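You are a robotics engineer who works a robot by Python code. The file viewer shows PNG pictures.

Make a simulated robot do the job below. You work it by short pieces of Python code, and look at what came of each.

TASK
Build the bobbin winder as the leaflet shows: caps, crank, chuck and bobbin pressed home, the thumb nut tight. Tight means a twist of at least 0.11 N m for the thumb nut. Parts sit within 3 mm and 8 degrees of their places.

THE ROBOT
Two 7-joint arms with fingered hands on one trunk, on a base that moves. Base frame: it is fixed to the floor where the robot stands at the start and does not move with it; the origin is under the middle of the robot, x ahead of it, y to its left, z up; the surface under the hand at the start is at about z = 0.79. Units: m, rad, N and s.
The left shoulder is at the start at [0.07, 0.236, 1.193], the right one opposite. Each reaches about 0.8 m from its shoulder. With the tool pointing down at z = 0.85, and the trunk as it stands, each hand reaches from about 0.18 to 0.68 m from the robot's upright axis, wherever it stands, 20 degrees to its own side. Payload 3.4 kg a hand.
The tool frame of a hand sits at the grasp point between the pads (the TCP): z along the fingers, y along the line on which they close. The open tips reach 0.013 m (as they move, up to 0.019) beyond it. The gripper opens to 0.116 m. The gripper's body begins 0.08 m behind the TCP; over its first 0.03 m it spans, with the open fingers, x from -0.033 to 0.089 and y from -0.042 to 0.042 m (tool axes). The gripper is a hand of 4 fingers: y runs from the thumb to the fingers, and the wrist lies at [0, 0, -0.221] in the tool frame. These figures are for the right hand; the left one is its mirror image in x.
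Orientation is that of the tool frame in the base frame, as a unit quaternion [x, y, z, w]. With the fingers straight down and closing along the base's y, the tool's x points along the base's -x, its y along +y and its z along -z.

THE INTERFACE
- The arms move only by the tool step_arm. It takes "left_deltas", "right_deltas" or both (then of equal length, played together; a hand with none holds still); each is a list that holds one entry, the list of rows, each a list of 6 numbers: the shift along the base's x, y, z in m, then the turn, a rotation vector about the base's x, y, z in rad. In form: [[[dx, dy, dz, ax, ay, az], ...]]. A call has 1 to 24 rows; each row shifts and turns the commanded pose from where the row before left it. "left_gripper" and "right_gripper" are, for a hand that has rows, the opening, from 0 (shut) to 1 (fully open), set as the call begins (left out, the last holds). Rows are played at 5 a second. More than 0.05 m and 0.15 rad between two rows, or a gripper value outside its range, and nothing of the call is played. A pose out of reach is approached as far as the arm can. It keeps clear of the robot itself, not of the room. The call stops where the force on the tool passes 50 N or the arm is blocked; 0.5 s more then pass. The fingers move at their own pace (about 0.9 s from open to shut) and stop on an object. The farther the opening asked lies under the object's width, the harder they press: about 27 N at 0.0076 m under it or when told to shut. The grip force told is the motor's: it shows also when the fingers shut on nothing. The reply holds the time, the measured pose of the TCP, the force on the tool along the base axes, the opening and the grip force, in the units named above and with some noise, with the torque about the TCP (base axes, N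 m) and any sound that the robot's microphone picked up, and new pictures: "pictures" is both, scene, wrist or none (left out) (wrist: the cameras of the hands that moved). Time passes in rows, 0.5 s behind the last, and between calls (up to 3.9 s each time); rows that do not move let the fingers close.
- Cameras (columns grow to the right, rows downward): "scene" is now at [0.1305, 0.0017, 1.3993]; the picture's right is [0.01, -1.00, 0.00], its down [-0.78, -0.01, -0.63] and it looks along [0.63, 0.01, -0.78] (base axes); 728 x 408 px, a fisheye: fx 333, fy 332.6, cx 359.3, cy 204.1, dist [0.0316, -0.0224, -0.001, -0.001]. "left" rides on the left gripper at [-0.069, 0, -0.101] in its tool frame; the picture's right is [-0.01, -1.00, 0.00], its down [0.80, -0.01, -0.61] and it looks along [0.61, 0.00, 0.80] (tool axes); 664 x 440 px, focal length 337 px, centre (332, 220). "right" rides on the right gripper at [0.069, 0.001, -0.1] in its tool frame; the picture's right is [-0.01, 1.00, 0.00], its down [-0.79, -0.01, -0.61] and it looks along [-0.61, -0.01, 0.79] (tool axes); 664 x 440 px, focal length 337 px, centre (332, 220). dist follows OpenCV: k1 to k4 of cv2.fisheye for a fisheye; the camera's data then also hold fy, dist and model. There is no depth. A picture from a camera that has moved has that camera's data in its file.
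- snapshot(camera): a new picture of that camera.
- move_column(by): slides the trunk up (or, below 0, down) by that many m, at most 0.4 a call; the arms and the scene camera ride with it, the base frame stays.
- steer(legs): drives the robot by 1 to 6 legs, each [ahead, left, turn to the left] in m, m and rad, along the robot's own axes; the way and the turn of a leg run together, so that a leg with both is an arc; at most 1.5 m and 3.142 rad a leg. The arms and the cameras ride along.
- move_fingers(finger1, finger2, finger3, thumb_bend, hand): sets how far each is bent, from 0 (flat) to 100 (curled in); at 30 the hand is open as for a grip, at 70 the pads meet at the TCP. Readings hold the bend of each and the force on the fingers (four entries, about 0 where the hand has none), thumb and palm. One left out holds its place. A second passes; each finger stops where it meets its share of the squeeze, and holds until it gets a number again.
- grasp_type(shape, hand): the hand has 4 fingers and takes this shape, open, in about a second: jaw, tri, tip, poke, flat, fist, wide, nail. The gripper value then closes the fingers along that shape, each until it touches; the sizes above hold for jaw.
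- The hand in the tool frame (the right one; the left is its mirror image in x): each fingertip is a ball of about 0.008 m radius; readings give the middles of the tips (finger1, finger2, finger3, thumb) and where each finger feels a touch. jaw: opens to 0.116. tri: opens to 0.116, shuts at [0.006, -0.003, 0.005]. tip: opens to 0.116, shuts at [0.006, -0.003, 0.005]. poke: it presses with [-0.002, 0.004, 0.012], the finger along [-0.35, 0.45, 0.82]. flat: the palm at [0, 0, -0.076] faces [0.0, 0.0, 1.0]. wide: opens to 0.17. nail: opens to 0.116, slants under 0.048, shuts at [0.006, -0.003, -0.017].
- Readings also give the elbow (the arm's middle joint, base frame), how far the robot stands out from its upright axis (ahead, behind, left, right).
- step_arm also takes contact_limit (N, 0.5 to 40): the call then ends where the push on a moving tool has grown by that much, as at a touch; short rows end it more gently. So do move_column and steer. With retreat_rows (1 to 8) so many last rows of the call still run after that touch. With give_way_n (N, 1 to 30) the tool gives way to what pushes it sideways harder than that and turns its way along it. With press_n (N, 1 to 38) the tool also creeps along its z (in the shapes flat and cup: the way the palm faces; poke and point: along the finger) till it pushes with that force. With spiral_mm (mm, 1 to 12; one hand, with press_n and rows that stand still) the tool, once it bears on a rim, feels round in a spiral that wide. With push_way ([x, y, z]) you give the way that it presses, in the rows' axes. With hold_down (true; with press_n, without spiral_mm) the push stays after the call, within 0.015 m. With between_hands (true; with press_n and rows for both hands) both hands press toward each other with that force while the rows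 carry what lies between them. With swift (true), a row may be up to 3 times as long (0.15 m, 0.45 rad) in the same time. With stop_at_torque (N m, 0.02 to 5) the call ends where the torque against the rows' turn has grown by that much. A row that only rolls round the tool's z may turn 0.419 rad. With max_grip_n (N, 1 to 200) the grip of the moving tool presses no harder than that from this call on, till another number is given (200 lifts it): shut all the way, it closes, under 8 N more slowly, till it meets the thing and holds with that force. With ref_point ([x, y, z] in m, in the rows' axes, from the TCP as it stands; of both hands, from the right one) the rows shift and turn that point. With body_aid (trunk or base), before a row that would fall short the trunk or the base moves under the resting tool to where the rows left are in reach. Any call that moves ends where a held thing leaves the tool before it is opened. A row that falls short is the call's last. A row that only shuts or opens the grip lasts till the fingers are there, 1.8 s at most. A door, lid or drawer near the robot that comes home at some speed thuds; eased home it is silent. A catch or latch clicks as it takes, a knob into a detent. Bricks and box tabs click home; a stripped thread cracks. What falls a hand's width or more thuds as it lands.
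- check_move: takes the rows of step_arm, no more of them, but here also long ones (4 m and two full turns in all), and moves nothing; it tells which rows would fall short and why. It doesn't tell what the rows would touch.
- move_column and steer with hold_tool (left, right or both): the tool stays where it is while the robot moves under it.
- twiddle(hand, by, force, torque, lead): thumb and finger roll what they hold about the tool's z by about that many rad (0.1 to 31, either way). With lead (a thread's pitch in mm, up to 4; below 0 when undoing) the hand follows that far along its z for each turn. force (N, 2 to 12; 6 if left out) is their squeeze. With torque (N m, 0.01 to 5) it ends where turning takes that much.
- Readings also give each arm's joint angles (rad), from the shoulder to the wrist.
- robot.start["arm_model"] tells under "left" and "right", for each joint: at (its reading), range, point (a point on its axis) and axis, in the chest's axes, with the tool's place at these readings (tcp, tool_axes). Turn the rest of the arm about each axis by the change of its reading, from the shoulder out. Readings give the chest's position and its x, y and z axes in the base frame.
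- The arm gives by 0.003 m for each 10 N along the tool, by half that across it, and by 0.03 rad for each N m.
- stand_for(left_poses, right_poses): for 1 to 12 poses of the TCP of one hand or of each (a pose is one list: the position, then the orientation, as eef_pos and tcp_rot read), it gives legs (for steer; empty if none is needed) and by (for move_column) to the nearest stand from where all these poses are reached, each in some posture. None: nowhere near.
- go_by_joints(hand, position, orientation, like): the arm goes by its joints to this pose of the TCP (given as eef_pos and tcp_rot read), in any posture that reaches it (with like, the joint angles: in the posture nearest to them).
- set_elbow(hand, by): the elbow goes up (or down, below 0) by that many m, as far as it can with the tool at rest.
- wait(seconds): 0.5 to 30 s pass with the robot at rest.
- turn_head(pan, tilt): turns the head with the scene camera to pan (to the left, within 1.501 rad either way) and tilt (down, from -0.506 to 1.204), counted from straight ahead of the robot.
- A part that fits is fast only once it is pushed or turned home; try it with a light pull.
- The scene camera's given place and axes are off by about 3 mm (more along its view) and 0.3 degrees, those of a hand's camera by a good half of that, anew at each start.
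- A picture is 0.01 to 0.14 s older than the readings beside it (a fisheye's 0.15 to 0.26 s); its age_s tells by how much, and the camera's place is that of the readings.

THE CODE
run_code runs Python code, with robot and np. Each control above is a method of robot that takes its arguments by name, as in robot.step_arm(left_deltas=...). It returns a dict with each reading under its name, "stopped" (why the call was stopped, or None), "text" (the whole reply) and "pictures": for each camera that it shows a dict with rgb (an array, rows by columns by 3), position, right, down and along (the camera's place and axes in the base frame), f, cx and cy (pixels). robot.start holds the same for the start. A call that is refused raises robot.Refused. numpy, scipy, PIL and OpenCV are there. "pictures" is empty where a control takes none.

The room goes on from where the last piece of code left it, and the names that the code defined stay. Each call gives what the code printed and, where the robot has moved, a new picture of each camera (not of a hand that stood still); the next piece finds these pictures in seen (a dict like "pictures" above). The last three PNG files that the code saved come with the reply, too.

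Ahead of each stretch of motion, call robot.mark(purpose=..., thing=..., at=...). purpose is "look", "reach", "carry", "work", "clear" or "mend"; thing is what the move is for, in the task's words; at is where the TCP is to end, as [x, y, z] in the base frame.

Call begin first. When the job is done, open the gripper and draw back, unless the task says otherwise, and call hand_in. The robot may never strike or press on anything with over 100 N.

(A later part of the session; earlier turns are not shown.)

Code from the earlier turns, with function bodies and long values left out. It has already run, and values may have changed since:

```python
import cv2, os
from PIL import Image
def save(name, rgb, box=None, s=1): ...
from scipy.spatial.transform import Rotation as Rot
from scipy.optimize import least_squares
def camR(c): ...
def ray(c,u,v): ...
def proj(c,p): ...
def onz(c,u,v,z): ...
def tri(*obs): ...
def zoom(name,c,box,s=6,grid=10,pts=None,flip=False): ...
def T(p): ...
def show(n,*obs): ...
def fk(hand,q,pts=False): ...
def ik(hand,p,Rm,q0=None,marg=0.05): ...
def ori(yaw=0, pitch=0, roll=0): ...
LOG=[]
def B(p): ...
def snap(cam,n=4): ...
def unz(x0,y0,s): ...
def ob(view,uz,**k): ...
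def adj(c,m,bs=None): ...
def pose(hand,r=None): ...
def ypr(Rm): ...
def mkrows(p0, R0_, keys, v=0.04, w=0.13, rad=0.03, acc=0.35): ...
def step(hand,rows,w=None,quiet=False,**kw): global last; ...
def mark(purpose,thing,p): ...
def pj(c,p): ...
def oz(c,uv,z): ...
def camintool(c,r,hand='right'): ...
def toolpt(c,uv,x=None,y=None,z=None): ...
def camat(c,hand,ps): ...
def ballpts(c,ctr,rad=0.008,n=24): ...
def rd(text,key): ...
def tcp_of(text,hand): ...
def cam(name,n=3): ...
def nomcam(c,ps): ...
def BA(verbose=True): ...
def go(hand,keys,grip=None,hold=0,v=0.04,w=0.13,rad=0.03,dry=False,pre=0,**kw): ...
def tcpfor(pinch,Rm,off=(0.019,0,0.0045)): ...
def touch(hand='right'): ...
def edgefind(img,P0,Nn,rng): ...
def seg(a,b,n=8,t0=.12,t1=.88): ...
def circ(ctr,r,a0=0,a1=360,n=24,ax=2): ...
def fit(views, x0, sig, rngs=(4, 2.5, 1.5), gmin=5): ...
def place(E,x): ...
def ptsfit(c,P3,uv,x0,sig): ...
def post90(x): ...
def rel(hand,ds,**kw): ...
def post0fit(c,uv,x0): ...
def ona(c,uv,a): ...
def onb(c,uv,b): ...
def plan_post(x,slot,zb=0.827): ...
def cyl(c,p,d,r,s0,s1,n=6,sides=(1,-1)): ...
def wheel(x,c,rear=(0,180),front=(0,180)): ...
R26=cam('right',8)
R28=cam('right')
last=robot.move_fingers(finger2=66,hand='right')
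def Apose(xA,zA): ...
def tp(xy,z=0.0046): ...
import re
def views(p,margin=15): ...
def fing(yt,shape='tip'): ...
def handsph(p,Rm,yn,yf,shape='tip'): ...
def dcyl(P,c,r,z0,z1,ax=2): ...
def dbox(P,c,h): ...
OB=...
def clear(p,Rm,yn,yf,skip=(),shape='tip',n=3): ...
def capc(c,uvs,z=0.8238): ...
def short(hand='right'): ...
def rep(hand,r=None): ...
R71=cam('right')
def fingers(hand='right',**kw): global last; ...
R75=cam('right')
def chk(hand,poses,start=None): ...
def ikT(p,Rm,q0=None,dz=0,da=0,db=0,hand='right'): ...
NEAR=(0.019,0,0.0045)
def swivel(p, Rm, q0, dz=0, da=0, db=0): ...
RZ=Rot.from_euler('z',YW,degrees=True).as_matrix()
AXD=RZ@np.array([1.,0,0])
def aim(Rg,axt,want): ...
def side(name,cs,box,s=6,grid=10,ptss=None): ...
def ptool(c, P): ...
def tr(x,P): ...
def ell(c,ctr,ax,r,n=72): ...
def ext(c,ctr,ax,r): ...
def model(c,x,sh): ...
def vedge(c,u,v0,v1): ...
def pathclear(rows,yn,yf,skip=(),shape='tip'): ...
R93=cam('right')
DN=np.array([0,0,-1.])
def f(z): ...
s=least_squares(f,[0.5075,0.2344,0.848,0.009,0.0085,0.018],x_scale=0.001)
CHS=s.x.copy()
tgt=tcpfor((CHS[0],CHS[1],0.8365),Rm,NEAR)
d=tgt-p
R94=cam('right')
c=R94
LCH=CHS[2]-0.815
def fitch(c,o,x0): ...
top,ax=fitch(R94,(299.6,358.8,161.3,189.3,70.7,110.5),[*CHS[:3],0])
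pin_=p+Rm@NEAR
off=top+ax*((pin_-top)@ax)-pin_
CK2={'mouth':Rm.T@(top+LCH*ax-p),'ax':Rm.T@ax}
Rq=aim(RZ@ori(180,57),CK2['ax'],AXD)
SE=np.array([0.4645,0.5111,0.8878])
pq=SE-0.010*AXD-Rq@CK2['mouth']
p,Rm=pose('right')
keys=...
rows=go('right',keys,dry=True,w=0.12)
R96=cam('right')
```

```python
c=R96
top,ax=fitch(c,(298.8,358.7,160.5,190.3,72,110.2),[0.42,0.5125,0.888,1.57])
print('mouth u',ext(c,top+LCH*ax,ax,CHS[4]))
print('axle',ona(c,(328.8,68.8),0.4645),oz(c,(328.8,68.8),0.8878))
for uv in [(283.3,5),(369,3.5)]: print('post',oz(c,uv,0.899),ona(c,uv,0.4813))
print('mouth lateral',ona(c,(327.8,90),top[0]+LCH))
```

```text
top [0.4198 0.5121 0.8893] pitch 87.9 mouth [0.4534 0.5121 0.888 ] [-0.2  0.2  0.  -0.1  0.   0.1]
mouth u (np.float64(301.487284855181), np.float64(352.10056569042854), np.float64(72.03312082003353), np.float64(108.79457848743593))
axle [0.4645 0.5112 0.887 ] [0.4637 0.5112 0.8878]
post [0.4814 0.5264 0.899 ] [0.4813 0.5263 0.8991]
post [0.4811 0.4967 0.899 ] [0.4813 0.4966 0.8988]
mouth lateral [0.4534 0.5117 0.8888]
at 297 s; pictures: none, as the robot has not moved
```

```python
p,Rm=c['tcp']; mo=top+LCH*ax; mo[1]=0.5117
CK2={'mouth':Rm.T@(mo-p),'ax':Rm.T@(RZ@ax)}
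Rq=aim(Rm,CK2['ax'],AXD); pq=np.array([0.4642,0.5112,0.8874])-0.005*AXD-Rq@CK2['mouth']
d=np.r_[pq-p,Rot.from_matrix(Rq@Rm.T).as_rotvec()]; print(d)
mark('work','chuck',pq+0.018*AXD)
rel('right',[d/2]*2+[np.r_[0.002*AXD,0,0,0]]*10,contact_limit=4); touch()
R97=cam('right'); p,Rm=R97['tcp']; print('mouth',p+Rm@CK2['mouth'])
zoom('b.png',R97,(270,0,390,200),6,10)
```

```text
[ 0.0063 -0.0004 -0.0019 -0.0005 -0.0373  0.    ]
t=299.5 right p=[0.4446 0.5125 0.8707] ypr=[178.5  59.4  -1.3] F=[-0.7  0.2  0.7] Tq=[-0.01 -0.03 -0.01] w=0.0088 g=18.4 ff=[17.4, 0.1, 0.1, 0.0, 17.5, 0.0] stop= []
[[0.0176, 0.0145, 0.0043], [-0.0185, 0.0051, 0.0041], [-0.0189, -0.0047, 0.0038], [0.0185, -0.0134, 0.004]] ['right_touch: [[0.0188, 0.0102, 0.0037], -, -, [0.0195, -0.0087, 0.0038]]']
mouth [0.4789 0.5114 0.8867]
at 299 s; pictures: scene, right, b.png
```

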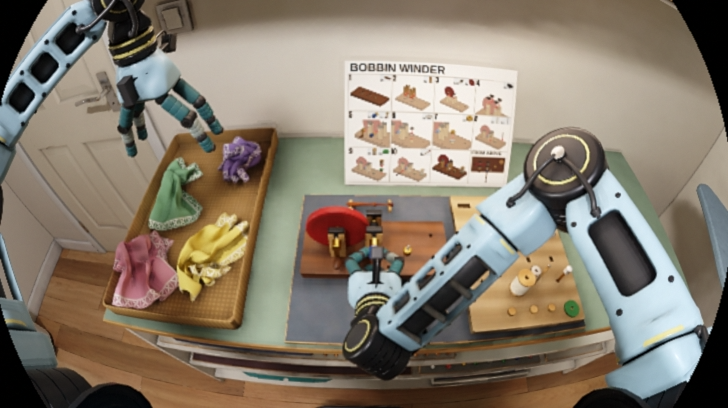

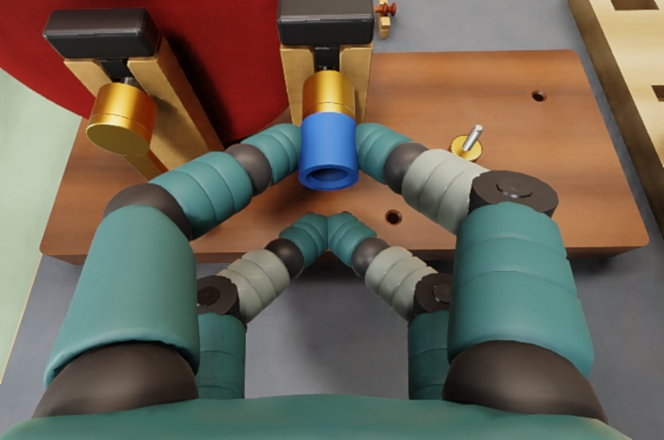

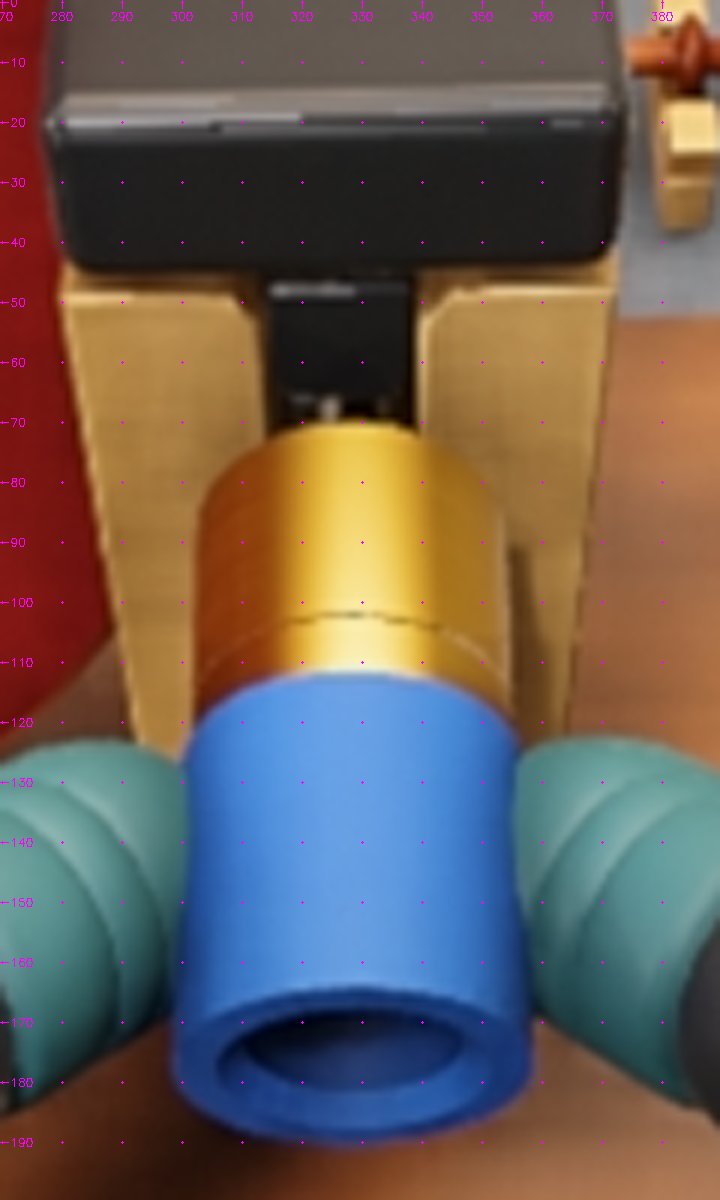

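```python
c=R97
top,ax=fitch(c,(298.3,358.2,164.2,190.3,69.7,111.7),[0.445,0.5115,0.888,1.57])
for uv in [(279.5,49),(372.5,47.5)]: print('post',oz(c,uv,0.899))
print(T(last['right_ft_force']))
```

```text
top [0.4448 0.5118 0.8862] pitch 94.1 mouth [0.4783 0.5118 0.8887] [-0.2  0.2  0.2 -0.2  0.3 -0.4]
post [0.4855 0.5266 0.899 ]
post [0.4852 0.4966 0.899 ]
[-0.7477  0.2258  0.7   ]
at 299 s; pictures: none, as the robot has not moved
```

```python
rel('right',[0.001*AXD+[0,0,0.0007]]*2+[0.0015*AXD]*4,contact_limit=4.5); touch()
R98=cam('right'); p,Rm=R98['tcp']; print('mouth',p+Rm@CK2['mouth'])
zoom('b.png',R98,(270,0,390,200),6,10)
```

```text
t=301.4 right p=[0.4504 0.5132 0.8723] ypr=[178.3  59.6  -1.5] F=[-2.9  0.9  1. ] Tq=[-0.02 -0.04  0.02] w=0.0083 g=18.2 ff=[16.5, 0.0, 0.0, 0.0, 16.6, 0.0] stop=stopped in row 6 (right hand): the force on the tool changed by as much as was asked; the  ['heard: snap']
[[0.0191, 0.0141, 0.0035], [-0.0185, 0.0051, 0.0041], [-0.0189, -0.0047, 0.0038], [0.0185, -0.0134, 0.004]] ['right_touch: [[0.0188, 0.0097, 0.004], -, -, [0.0186, -0.0084, 0.0038]]']
mouth [0.4847 0.5121 0.8884]
at 301 s; pictures: scene, right, b.png
```

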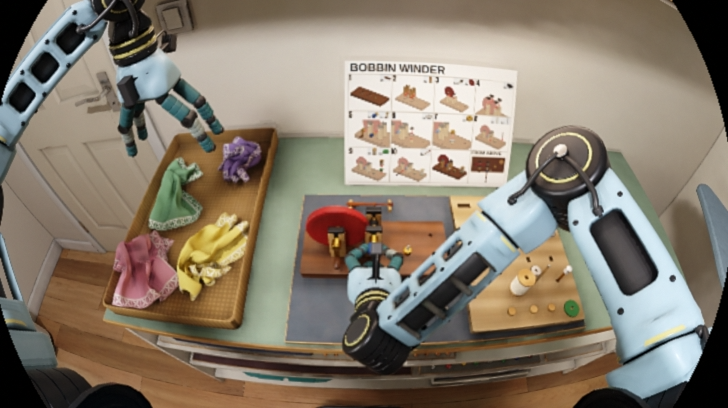

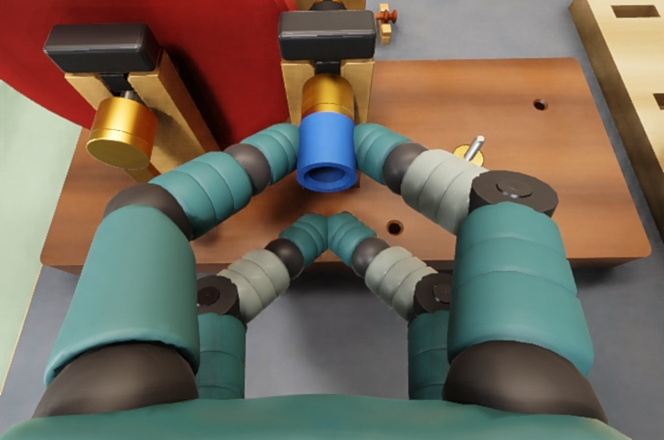

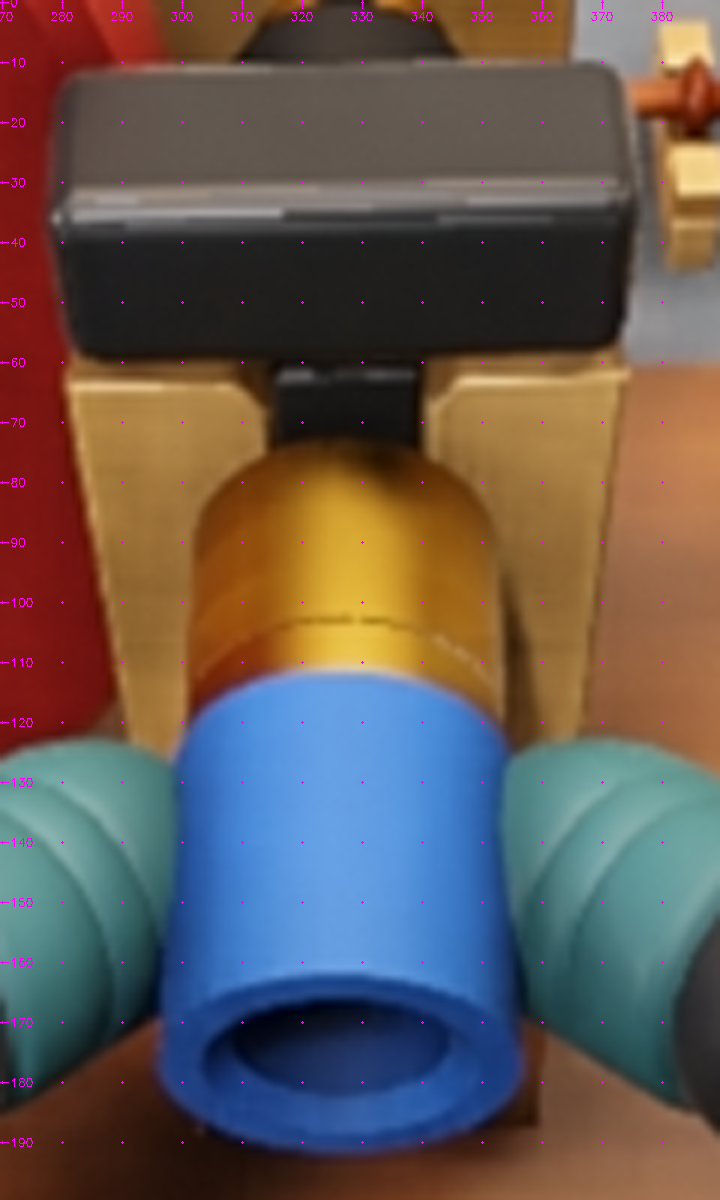

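```python
rel('right',[-0.002*AXD]*3+[-0.0015*AXD]+[-0.001*AXD]+[[0,0,0]]*2); touch(); print(T(last['right_mean force']))
R99=cam('right'); c=R99; p,Rm=c['tcp']; print('mouth',p+Rm@CK2['mouth'])
zoom('b.png',R99,(270,0,390,200),6,10)
```

```text
t=303.0 right p=[0.4427 0.5136 0.8713] ypr=[178.2  59.4  -1.6] F=[0.5 0.  0.2] Tq=[0.04 0.01 0.  ] w=0.0079 g=18.0 ff=[16.3, 0.1, 0.0, 0.0, 16.5, 0.0] stop= []
[[0.0191, 0.0141, 0.0035], [-0.0185, 0.0051, 0.0041], [-0.0189, -0.0047, 0.0038], [0.0185, -0.0134, 0.004]] ['right_touch: [[0.0192, 0.0087, 0.0047], -, -, [0.0188, -0.0083, 0.0038]]']
[ 0.0717  0.2151 -0.44  ]
mouth [0.477  0.5124 0.8873]
at 303 s; pictures: scene, right, b.png
```

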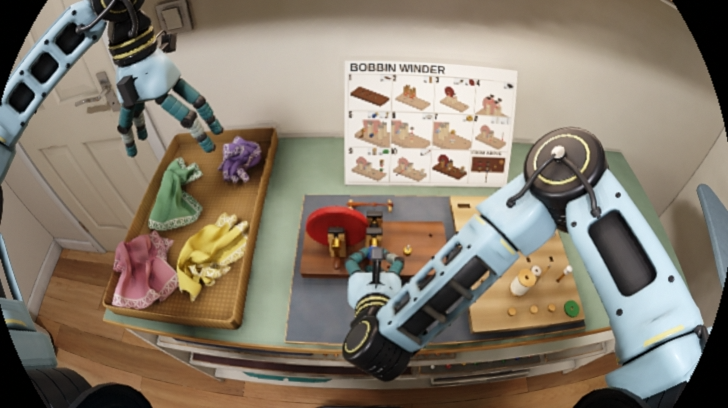

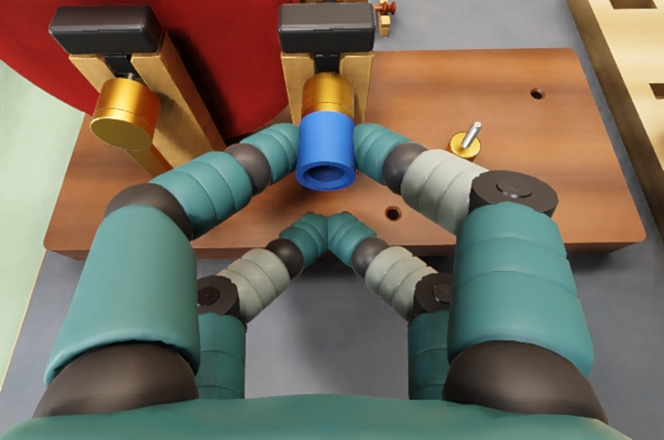

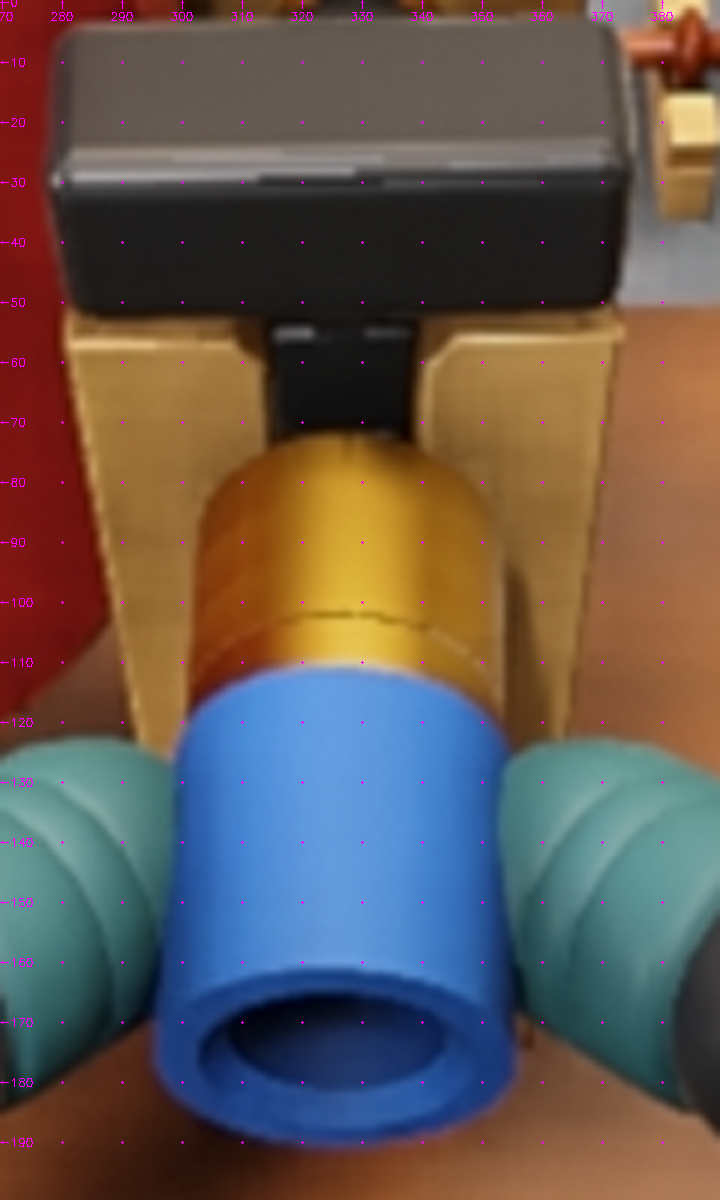

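```python
for uv in [(280.7,56.8),(373.3,55.5)]: print('post',oz(R99,uv,0.899))
zoom('a.png',R28,(545,50,664,150),9,10)
side('b.png',[R71],(235,0,345,100),9)
zoom('c.png',R93,(425,110,495,155),14,10)
```

```text
post [0.4809 0.5273 0.899 ]
post [0.4804 0.4975 0.899 ]
at 303 s; pictures: a.png, b.png, c.png
```

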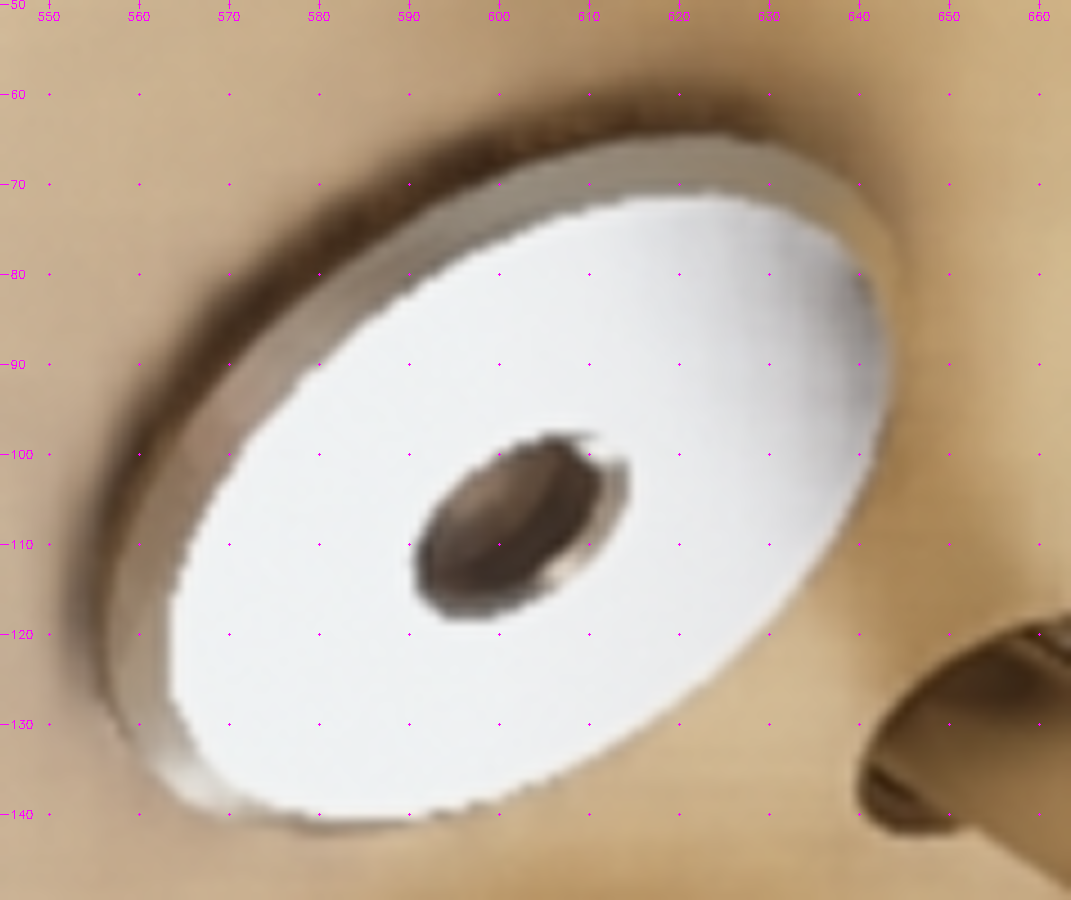

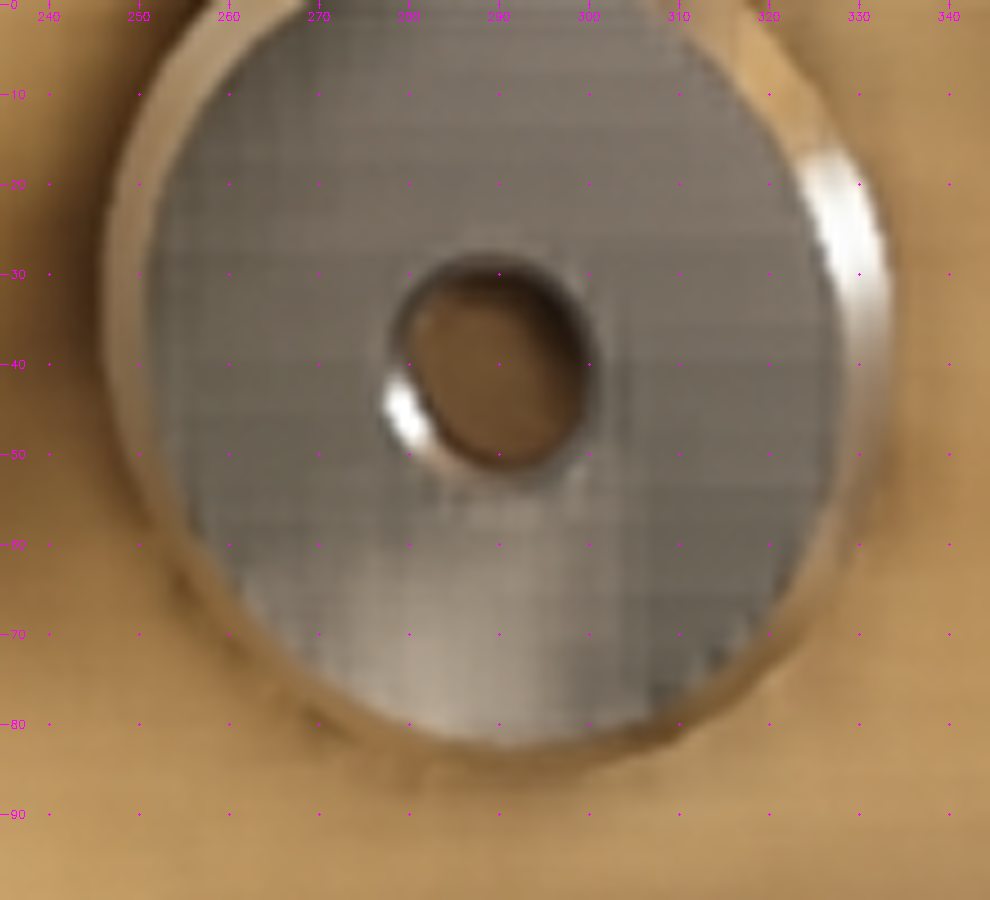

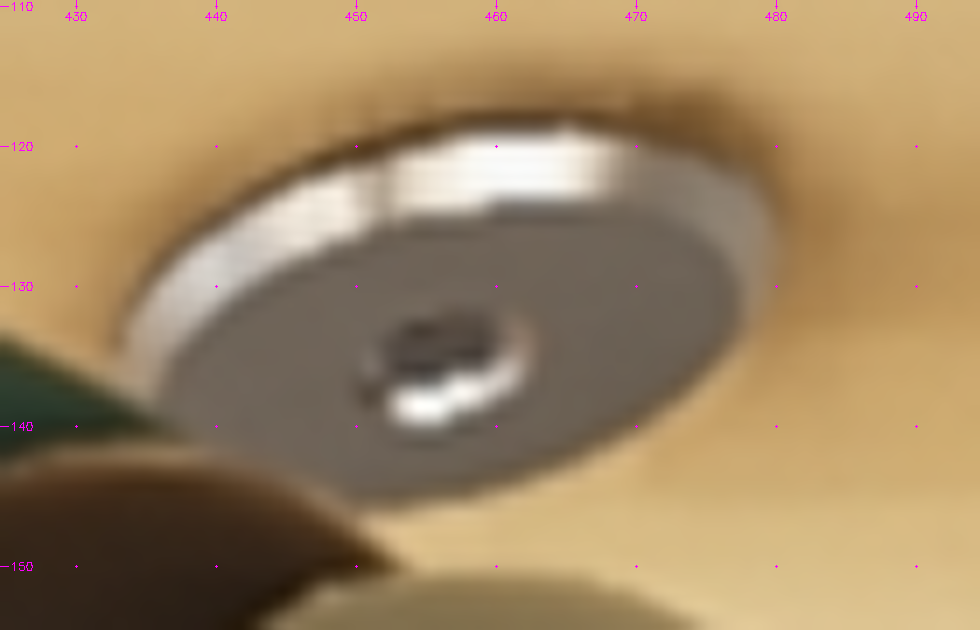

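```python
def circfit(obs,x0,free_shift=0.3):
    # obs: list of (cam, list of pixel points on a horizontal circle)
    def f(x):
        r=[]
        for c,uvs in obs:
            for uv in uvs:
                q=oz(c,uv,x[2]); r.append((np.hypot(q[0]-x[0],q[1]-x[1])-x[3])*1000)
        return r
    s=least_squares(f,x0,x_scale=0.001); print(s.x.round(4),np.abs(s.fun).max().round(2)); return s.x
U=unz(545,50,9); top28=[U(*q) for q in [(168,620),(250,425),(410,290),(700,195),(860,275),(890,385),(720,680),(360,820),(200,770)]]
rim28=[U(*q) for q in [(108,620),(190,400),(400,220),(690,133),(860,195),(170,800)]]
U=unz(235,0,9); top71=[U(*q) for q in [(145,290),(200,100),(230,580),(510,745),(780,600),(845,400),(770,130)]]
rim71=[U(*q) for q in [(103,300),(150,80),(190,590),(520,770),(830,590),(892,330),(830,120)]]
U=unz(425,110,14); top93=[U(*q) for q in [(160,390),(300,255),(550,205),(700,240),(745,305),(620,440),(380,510)]]
rim93=[U(*q) for q in [(125,335),(300,190),(540,130),(720,165),(778,225)]]
circfit([(R28,top28),(R71,top71),(R93,top93)],[0.4378,0.1615,0.819,0.0115])
circfit([(R28,rim28),(R71,rim71),(R93,rim93)],[0.4378,0.1615,0.818,0.013])
idx=[i for i,t in enumerate(LOG) if 'right_shape: nail' in t]; print(idx,len(LOG))
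for i in idx: print([l for l in LOG[i].split('\n') if l.startswith(('clock','right_eef','right_fingertips','right_touch','right_finger f','right_gripper_w'))])
ims=[cv2.resize(globals()[k]['rgb'],None,fx=0.66,fy=0.66) for k in ['R22','R23','R26','R27','R28','R29','R33','R36','R39']]
Image.fromarray(np.concatenate([np.concatenate(ims[i:i+3],1) for i in (0,3,6)],0)).save('a.png')
```

```text
[0.4396 0.1613 0.8201 0.0112] 1.97
[0.4394 0.1612 0.8184 0.0129] 1.61
[35] 129
['clock: 94.8', 'right_eef_pos: [0.5434, -0.0459, 0.8699]', 'right_gripper_width: 0.0279', 'right_finger forces: [0.0, 0.0, 0.0, 0.1, 0.0, 0.1]', 'right_fingertips: [[0.019, 0.0218, -0.0176], [-0.0189, 0.0218, -0.0169], [-0.0181, -0.0218, -0.0167], [0.0195, -0.0219, -0.0173]]']
at 303 s; pictures: a.png
```

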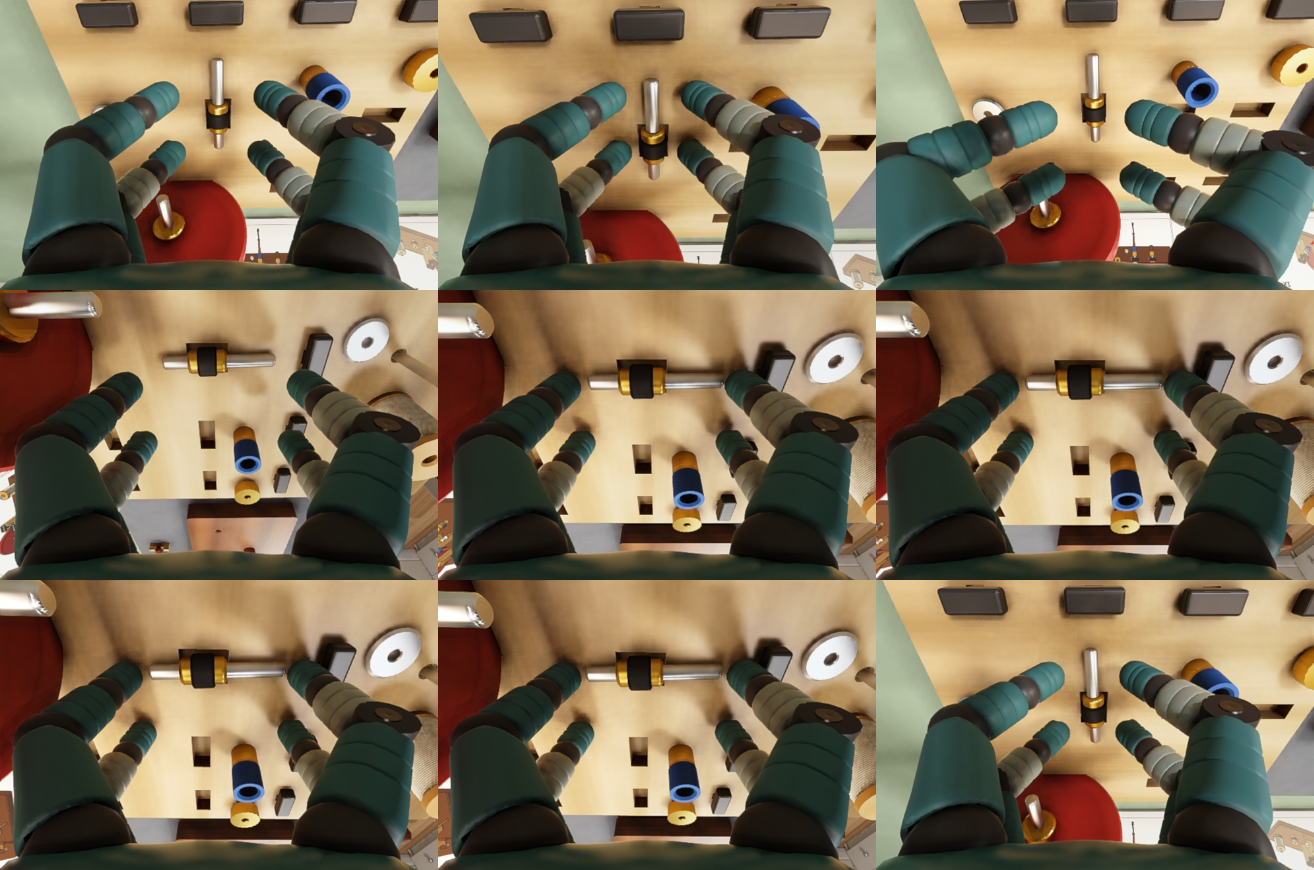

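```python
zoom('a.png',R26,(170,130,490,300),4,10)
for i,t in enumerate(LOG):
    m=re.search(r'right_touch: (.*)',t)
    if not m: continue
    ft=np.array(eval(re.search(r'right_fingertips: (.*)',t).group(1))); tc=eval(m.group(1).replace('-,','None,').replace('-]','None]'))
    ff=eval(re.search(r'right_finger forces: (.*)',t).group(1)); pz=eval(re.search(r'right_eef_pos: (.*)',t).group(1))[2]
    for k,q in enumerate(tc):
        if q is not None and q[2]-ft[k,2]>0.005: print(i,k,'tip',ft[k],'d(inward,down)',round((abs(ft[k,1])-abs(q[1]))*1000,1),round((q[2]-ft[k,2])*1000,1),'dx',round((q[0]-ft[k,0])*1000,1),'F',ff[k if k<3 else 4],'tcpz',pz)
```

```text
31 0 tip [0.0188 0.02   0.0044] d(inward,down) -0.5 9.6 dx -1.2 F 0.4 tcpz 0.8292
31 2 tip [-0.0195 -0.0231  0.0053] d(inward,down) -2.1 8.6 dx 0.2 F 0.2 tcpz 0.8292
38 0 tip [0.019  0.0451 0.0048] d(inward,down) -4.3 7.9 dx 4.1 F 6.3 tcpz 0.8278
38 3 tip [ 0.0191 -0.0452  0.0038] d(inward,down) -3.5 8.1 dx 4.1 F 0.6 tcpz 0.8278
39 0 tip [0.0187 0.0425 0.0034] d(inward,down) -2.6 7.5 dx 3.5 F 5.2 tcpz 0.8278
39 3 tip [ 0.0189 -0.0397  0.0038] d(inward,down) -1.3 7.5 dx 3.3 F 3.0 tcpz 0.8278
43 3 tip [ 0.019  -0.0449  0.005 ] d(inward,down) -4.2 8.1 dx 5.2 F 1.6 tcpz 0.829
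44 0 tip [0.0193 0.0448 0.0048] d(inward,down) -4.1 7.7 dx 3.2 F 0.9 tcpz 0.8284
44 3 tip [ 0.019  -0.0459  0.0052] d(inward,down) -3.8 7.9 dx 3.7 F 2.4 tcpz 0.8284
45 3 tip [ 0.0192 -0.0415  0.0034] d(inward,down) 1.7 5.5 dx 1.1 F 5.1 tcpz 0.8276
47 0 tip [0.019  0.0449 0.0053] d(inward,down) -4.9 8.3 dx 4.0 F 4.4 tcpz 0.8282
47 3 tip [ 0.0191 -0.0453  0.0036] d(inward,down) -3.2 8.7 dx 3.9 F 1.1 tcpz 0.8282
48 3 tip [ 0.0194 -0.0384  0.0042] d(inward,down) 1.2 5.2 dx 0.3 F 7.9 tcpz 0.8284
52 1 tip [-0.0191  0.021   0.004 ] d(inward,down) -2.5 9.9 dx -3.1 F 1.8 tcpz 0.8293
52 2 tip [-0.0194 -0.0217  0.0039] d(inward,down) -2.1 9.0 dx -4.0 F 2.6 tcpz 0.8293
53 1 tip [-0.0189  0.0203  0.0061] d(inward,down) -1.4 9.6 dx -4.0 F 1.6 tcpz 0.8297
53 2 tip [-0.019  -0.0204  0.006 ] d(inward,down) -3.1 9.1 dx -4.1 F 2.0 tcpz 0.8297
62 1 tip [-0.0186  0.0195  0.0052] d(inward,down) 1.9 6.0 dx -2.3 F 2.5 tcpz 0.8304
66 2 tip [-0.0185 -0.0182  0.0041] d(inward,down) -0.3 9.5 dx -0.4 F 1.8 tcpz 0.8284
66 3 tip [ 0.0188 -0.018   0.0051] d(inward,down) -2.8 9.0 dx -0.8 F 0.7 tcpz 0.8284
89 2 tip [-0.0189 -0.0083  0.0039] d(inward,down) 1.2 8.1 dx -0.4 F 1.1 tcpz 0.8297
at 303 s; pictures: a.png
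```

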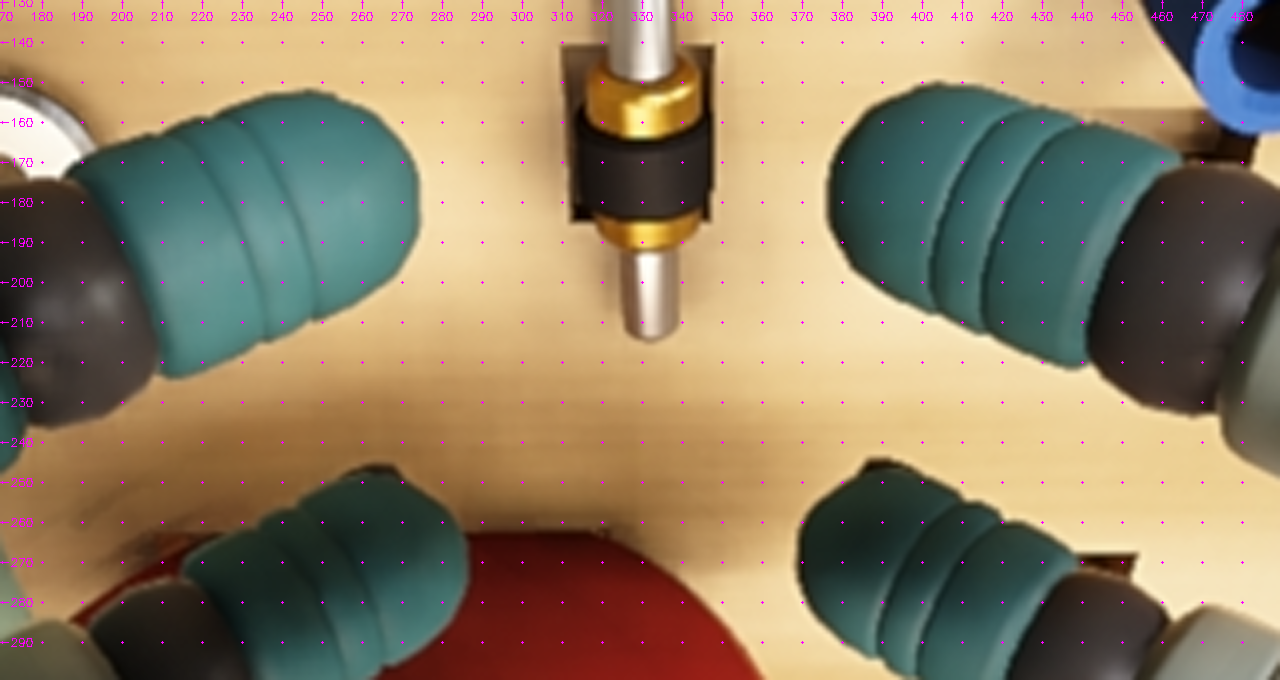

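```python
OB['chuck']=(dcyl,((0.5115,0.888),0.0095,0.443,0.477,0))
OB['disc2']=(dcyl,((0.4394,0.1612),0.013,0.81,0.82))
NN=(0.019,0,-0.017); NF=(-0.019,0,-0.017)
for nm,pt,skip in (('disc2',(0.4394,0.1612,0.824),['disc2']),('disc1',(0.5355,0.088,0.824),['disc1']),('stud',(0.4903,0.442,0.842),['stud','collar'])):
    print(nm)
    for yaw in (60,75,90,105,120,135,150,165,180,195):
        Rm=ori(yaw); print('  ',yaw,'far',clear(tcpfor(pt,Rm,NF),Rm,0.026,0.026,skip,'nail',1),clear(tcpfor(pt,Rm,NF),Rm,0.005,0.02,skip,'nail',1),'near',clear(tcpfor(pt,Rm,NN),Rm,0.026,0.026,skip,'nail',1),clear(tcpfor(pt,Rm,NN),Rm,0.02,0.005,skip,'nail',1))
```

```text
disc2
   60 far [(-11.6, 'pin', 'far+')] [(-11.6, 'pin', 'far+')] near [(-22.4, 'spool', 'far+')] [(-15.6, 'spool', 'far+')]
   75 far [(-12.3, 'pin', 'far+')] [(-12.3, 'pin', 'far+')] near [(-24.3, 'spool', 'far+')] [(-25.3, 'spool', 'far+')]
   90 far [(-5.1, 'pin', 'far+')] [(-6.6, 'guide', 'near+')] near [(-11.4, 'spool', 'far+')] [(-15.0, 'spool', 'far+')]
   105 far [(-13.3, 'guide', 'near+')] [(-17.3, 'guide', 'near+')] near [(-2.4, 'spool', 'far+')] [(-3.6, 'spool', 'far+')]
   120 far [(-9.4, 'guide', 'near+')] [(-8.9, 'guide', 'near+')] near [(1.7, 'pin', 'palm')] [(1.1, 'spool', 'far+')]
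   135 far [(-4.6, 'guide', 'far+')] [(-4.4, 'guide', 'far+')] near [(-4.6, 'guide', 'near+')] [(-4.4, 'guide', 'near+')]
   150 far [(-17.8, 'guide', 'far+')] [(-18.5, 'guide', 'far+')] near [(-17.8, 'guide', 'near+')] [(-18.5, 'guide', 'near+')]
   165 far [(-4.4, 'guide', 'far+')] [(-4.3, 'guide', 'far+')] near [(-15.4, 'spool', 'far-')] [(-18.8, 'spool', 'far-')]
   180 far [(6.2, 'spool', 'far-')] [(6.3, 'spool', 'far-')] near [(-29.7, 'spool', 'far-')] [(-24.2, 'spool', 'far-')]
   195 far [(-9.1, 'spool', 'far-')] [(-8.9, 'spool', 'far-')] near [(-16.6, 'spool', 'far-')] [(-17.2, 'guide', 'far+')]
disc1
   60 far [(35.8, 'guide', 'near+')] [(44.2, 'disc2', 'far+')] near [(40.0, 'disc2', 'near+')] [(44.2, 'disc2', 'near+')]
   75 far [(43.0, 'guide', 'far+')] [(48.0, 'guide', 'far+')] near [(32.3, 'disc2', 'far+')] [(47.0, 'disc2', 'far+')]
   90 far [(45.1, 'guide', 'far+')] [(49.8, 'guide', 'far+')] near [(32.0, 'disc2', 'far+')] [(42.9, 'disc2', 'far+')]
   105 far [(55.0, 'guide', 'far+')] [(58.5, 'guide', 'far+')] near [(32.9, 'guide', 'far+')] [(45.8, 'disc2', 'far+')]
   120 far [(69.8, 'guide', 'far+')] [(71.6, 'guide', 'far+')] near [(35.6, 'guide', 'far+')] [(47.3, 'guide', 'far+')]
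   135 far [(86.5, 'guide', 'far+')] [(86.9, 'guide', 'far+')] near [(48.6, 'guide', 'far+')] [(52.3, 'guide', 'far+')]
   150 far [(94.7, 'peg2', 'far-')] [(96.3, 'guide', 'cam')] near [(61.9, 'disc2', 'far-')] [(61.6, 'disc2', 'far-')]
   165 far [(81.1, 'peg2', 'far-')] [(84.8, 'peg2', 'far-')] near [(54.6, 'disc2', 'far-')] [(55.0, 'disc2', 'far-')]
   180 far [(72.4, 'peg2', 'far-')] [(76.7, 'disc2', 'far-')] near [(41.7, 'disc2', 'far-')] [(46.0, 'disc2', 'far-')]
   195 far [(60.6, 'disc2', 'far-')] [(62.5, 'disc2', 'far-')] near [(32.2, 'disc2', 'far-')] [(42.9, 'disc2', 'far-')]
stud
   60 far [(13.3, 'board', 'near+')] [(13.3, 'board', 'near+')] near [(-8.3, 'chuck', 'far+')] [(-7.8, 's4', 'far+')]
   75 far [(13.3, 'board', 'near+')] [(13.3, 'board', 'near+')] near [(-0.9, 'chuck', 'far+')] [(0.3, 's4', 'far+')]
   90 far [(13.3, 'board', 'near+')] [(13.3, 'board', 'near+')] near [(3.1, 's3', 'far-')] [(3.1, 's3', 'far-')]
   105 far [(13.3, 'board', 'near+')] [(13.3, 'board', 'near+')] near [(-8.4, 's3', 'far-')] [(-6.7, 's3', 'far-')]
   120 far [(13.3, 'board', 'near+')] [(13.3, 'board', 'near+')] near [(-17.4, 's3', 'far-')] [(-5.1, 's3', 'far-')]
   135 far [(-2.3, 's3', 'far-')] [(-0.2, 's3', 'far-')] near [(-12.7, 's4', 'far-')] [(-12.7, 's4', 'far-')]
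   150 far [(-14.3, 's3', 'far-')] [(-9.9, 's3', 'far-')] near [(-17.2, 's4', 'far-')] [(-11.8, 's4', 'far-')]
   165 far [(-2.2, 'roller', 'far-')] [(-0.7, 's4', 'far-')] near [(-8.7, 'chuck', 'far-')] [(-0.7, 's4', 'near-')]
   180 far [(-14.9, 's3', 'near-')] [(-14.7, 's4', 'far-')] near [(-14.9, 's4', 'near-')] [(-14.7, 's4', 'near-')]
   195 far [(-9.3, 'roller', 'near-')] [(-8.0, 's3', 'near-')] near [(-6.8, 's4', 'near-')] [(-6.6, 's4', 'near-')]
at 303 s; pictures: none, as the robot has not moved
```

```python
def shape(s,hand='right'):
    global last
    last=robot.grasp_type(shape=s,hand=hand); LOG.append(last['text']); rep(hand); return last
p,Rm=pose('right')
mark('clear','chuck',(0.41,0.46,0.94))
step('right',np.zeros((2,6)),0.030)
R100=cam('right')
p,Rm=pose('right')
keys=[(p+[-0.03,0,0.02],None,0.02),((0.41,0.45,0.94),ori(179.3,35))]
rows=go('right',keys,dry=True); pathclear(rows,0.023,0.023)
go('right',keys)
shape('nail')
R180=RZ@ori(180)
D2=np.array([0.4394,0.1612,0.824]); pp=tcpfor(D2,R180,NF); hov=pp+[0.002,0,0.03]
keys=[((0.465,0.22,0.93),ori(179.3,4)),(hov+[0.003,0,0.055],R180),(hov,R180,0.02)]
rows=go('right',keys,dry=True); pathclear(rows,0.026,0.026,shape='nail')
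mark('reach','disc',pp)
go('right',keys,grip=0.037,hold=1)
R101=cam('right'); S=cam('scene')
zoom('a.png',S,(300,190,400,285),11,0); zoom('b.png',R101,(250,140,410,300),6,10)
```

```text
t=304.4 right p=[0.4427 0.5135 0.8717] ypr=[178.1  59.5  -1.6] F=[ 0.1  0.7 -0.5] Tq=[-0.01 -0.01 -0.03] w=0.0302 g=0.0 ff=[0.1, 0.0, 0.0, 0.0, 0.0, 0.0] stop= []
7 every row is in reach
right fingertips at the last pose, as now bent (base frame): [[0.56, 0.225, 0.947], [0.532, 0.237, 0.925], [0.55, 0.28, 0.925], [0.579, 0.267, 0.947]]
[(4.0, 'chuck', 'near+', 0)]
t=306.4 right p=[0.4096 0.4491 0.9411] ypr=[179.5  35.    0.2] F=[ 0.7  0.5 -0.4] Tq=[0.01 0.05 0.05] w=0.0302 g=0.0 ff=[0.0, 0.1, 0.1, 0.1, 0.1, 0.0] stop= []
t=307.3 right p=[0.41   0.449  0.9411] ypr=[179.6  35.    0.2] F=[-0.1 -0.1 -0.3] Tq=[ 0.   -0.01  0.02] w=0.1155 g=0.0 ff=[0.1, 0.0, 0.0, 0.1, 0.0, 0.0] stop= []
13 every row is in reach
right fingertips at the last pose, as now bent (base frame): [[0.478, -0.099, 0.831], [0.443, -0.083, 0.831], [0.495, 0.035, 0.831], [0.53, 0.02, 0.831]]
[(12.1, 'spool', 'far-', 12), (14.3, 'guide', 'far+', 12), (24.0, 'pin', 'far-', 10), (74.7, 'chuck', 'near-', 0), (93.1, 's4', 'near-', 2)]
t=311.2 right p=[0.4612 0.1609 0.8376] ypr=[179.5   0.   -0.2] F=[-0.3 -0.1 -0.7] Tq=[-0.    0.01 -0.02] w=0.0361 g=0.0 ff=[0.1, 0.0, 0.0, 0.0, 0.0, 0.0] stop= []
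at 311 s; pictures: scene, right, a.png, b.png
```

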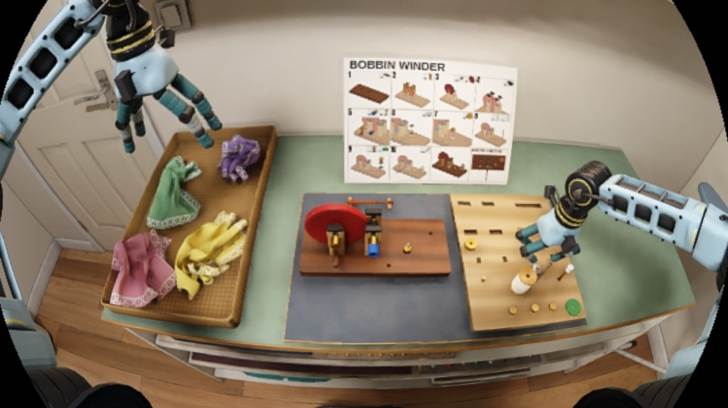

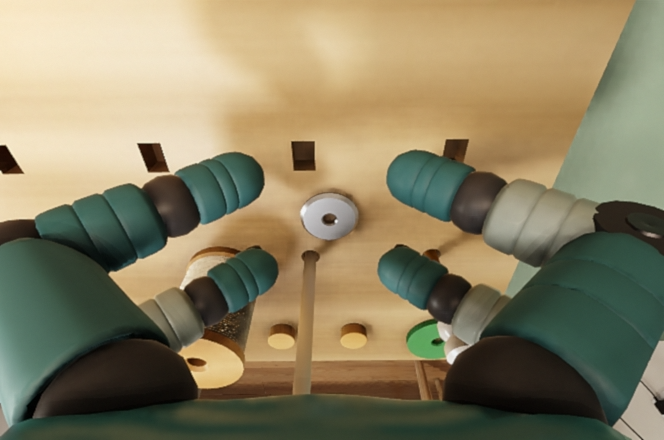

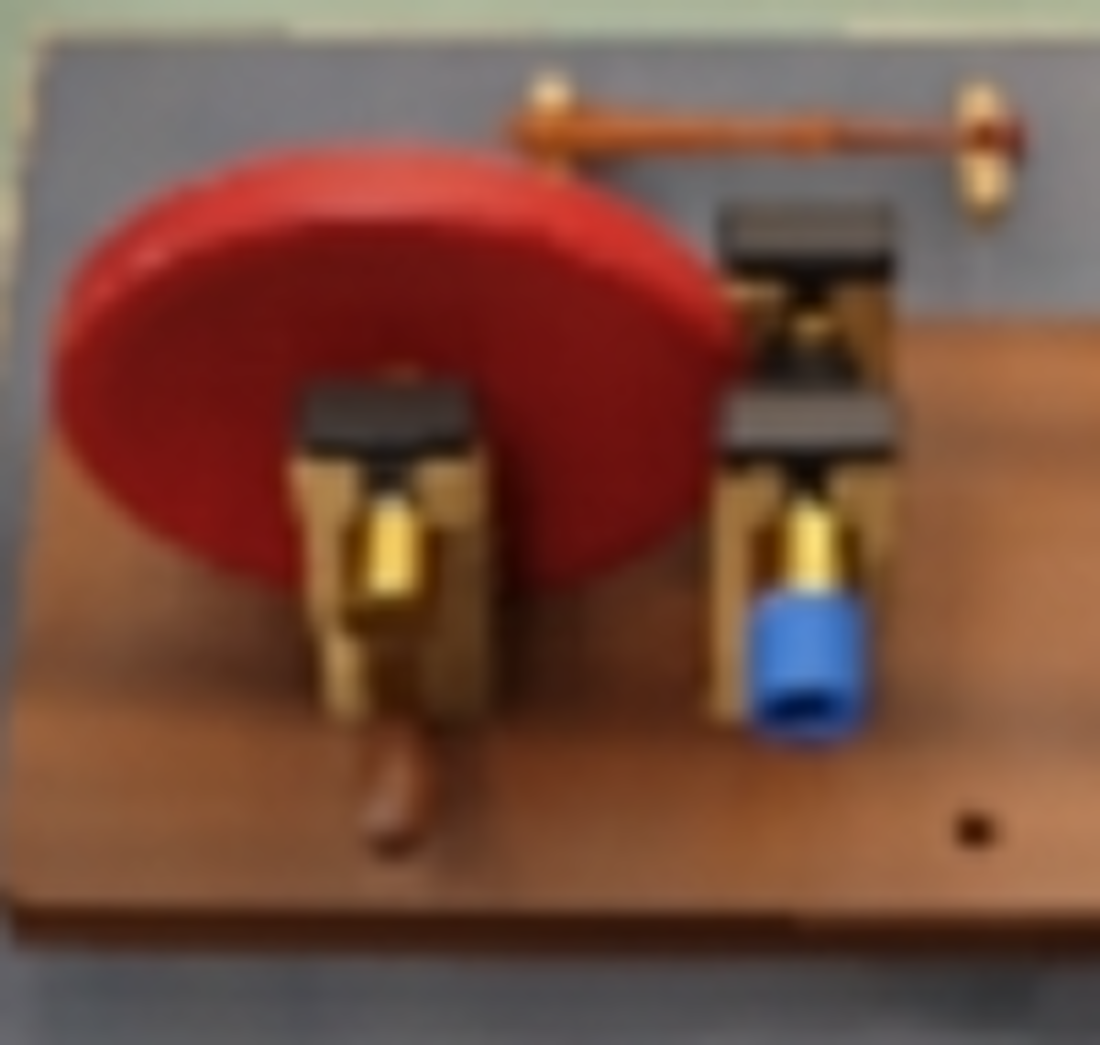

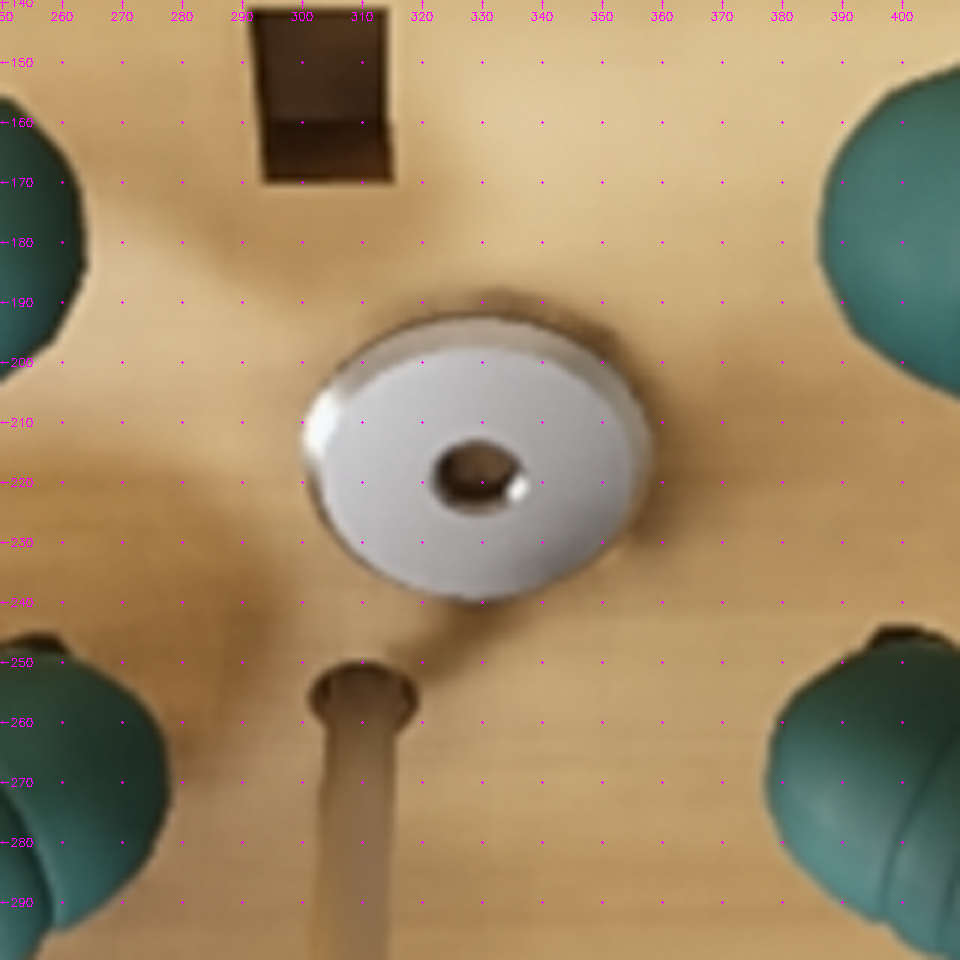

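```python
c=R101; p,Rm=c['tcp']; m=oz(c,(329.2,219.2),0.820); print(m,[oz(c,uv,0.818).round(4) for uv in [(300,215),(358.5,215),(329,192)]], 'pin',oz(c,(310,256.5),0.815))
tgt=tcpfor((m[0],m[1],0.824),Rm,NF); d=tgt-p; print(d)
rel('right',[[d[0]/3,d[1]/3,-0.008]]*3+[[0,0,-0.002]]*6,contact_limit=2.5); touch()
R102=cam('right'); zoom('b.png',R102,(250,190,410,320),7,10)
```

```text
[0.4394 0.1609 0.82  ] [array([0.4405, 0.1737, 0.818 ]), array([0.4398, 0.148 , 0.818 ]), array([0.4521, 0.1606, 0.818 ])] pin [0.4126 0.1711 0.815 ]
[-0.0028 -0.0003 -0.0306]
t=313.6 right p=[0.4577 0.1608 0.8076] ypr=[179.5   0.   -0.2] F=[ 0.1 -0.5  2.1] Tq=[ 0.05  0.   -0.01] w=0.0372 g=0.2 ff=[0.1, 0.3, 0.3, 0.0, 0.6, 0.0] stop=stopped in row 8 (right hand): the force on the tool changed by as much as was asked; the  []
[[0.019, 0.0256, -0.0168], [-0.0195, 0.0261, -0.0156], [-0.019, -0.0261, -0.0164], [0.0193, -0.0259, -0.0162]] ['right_touch: [-, -, -, [0.0221, -0.0257, -0.0069]]']
at 314 s; pictures: scene, right, b.png
```

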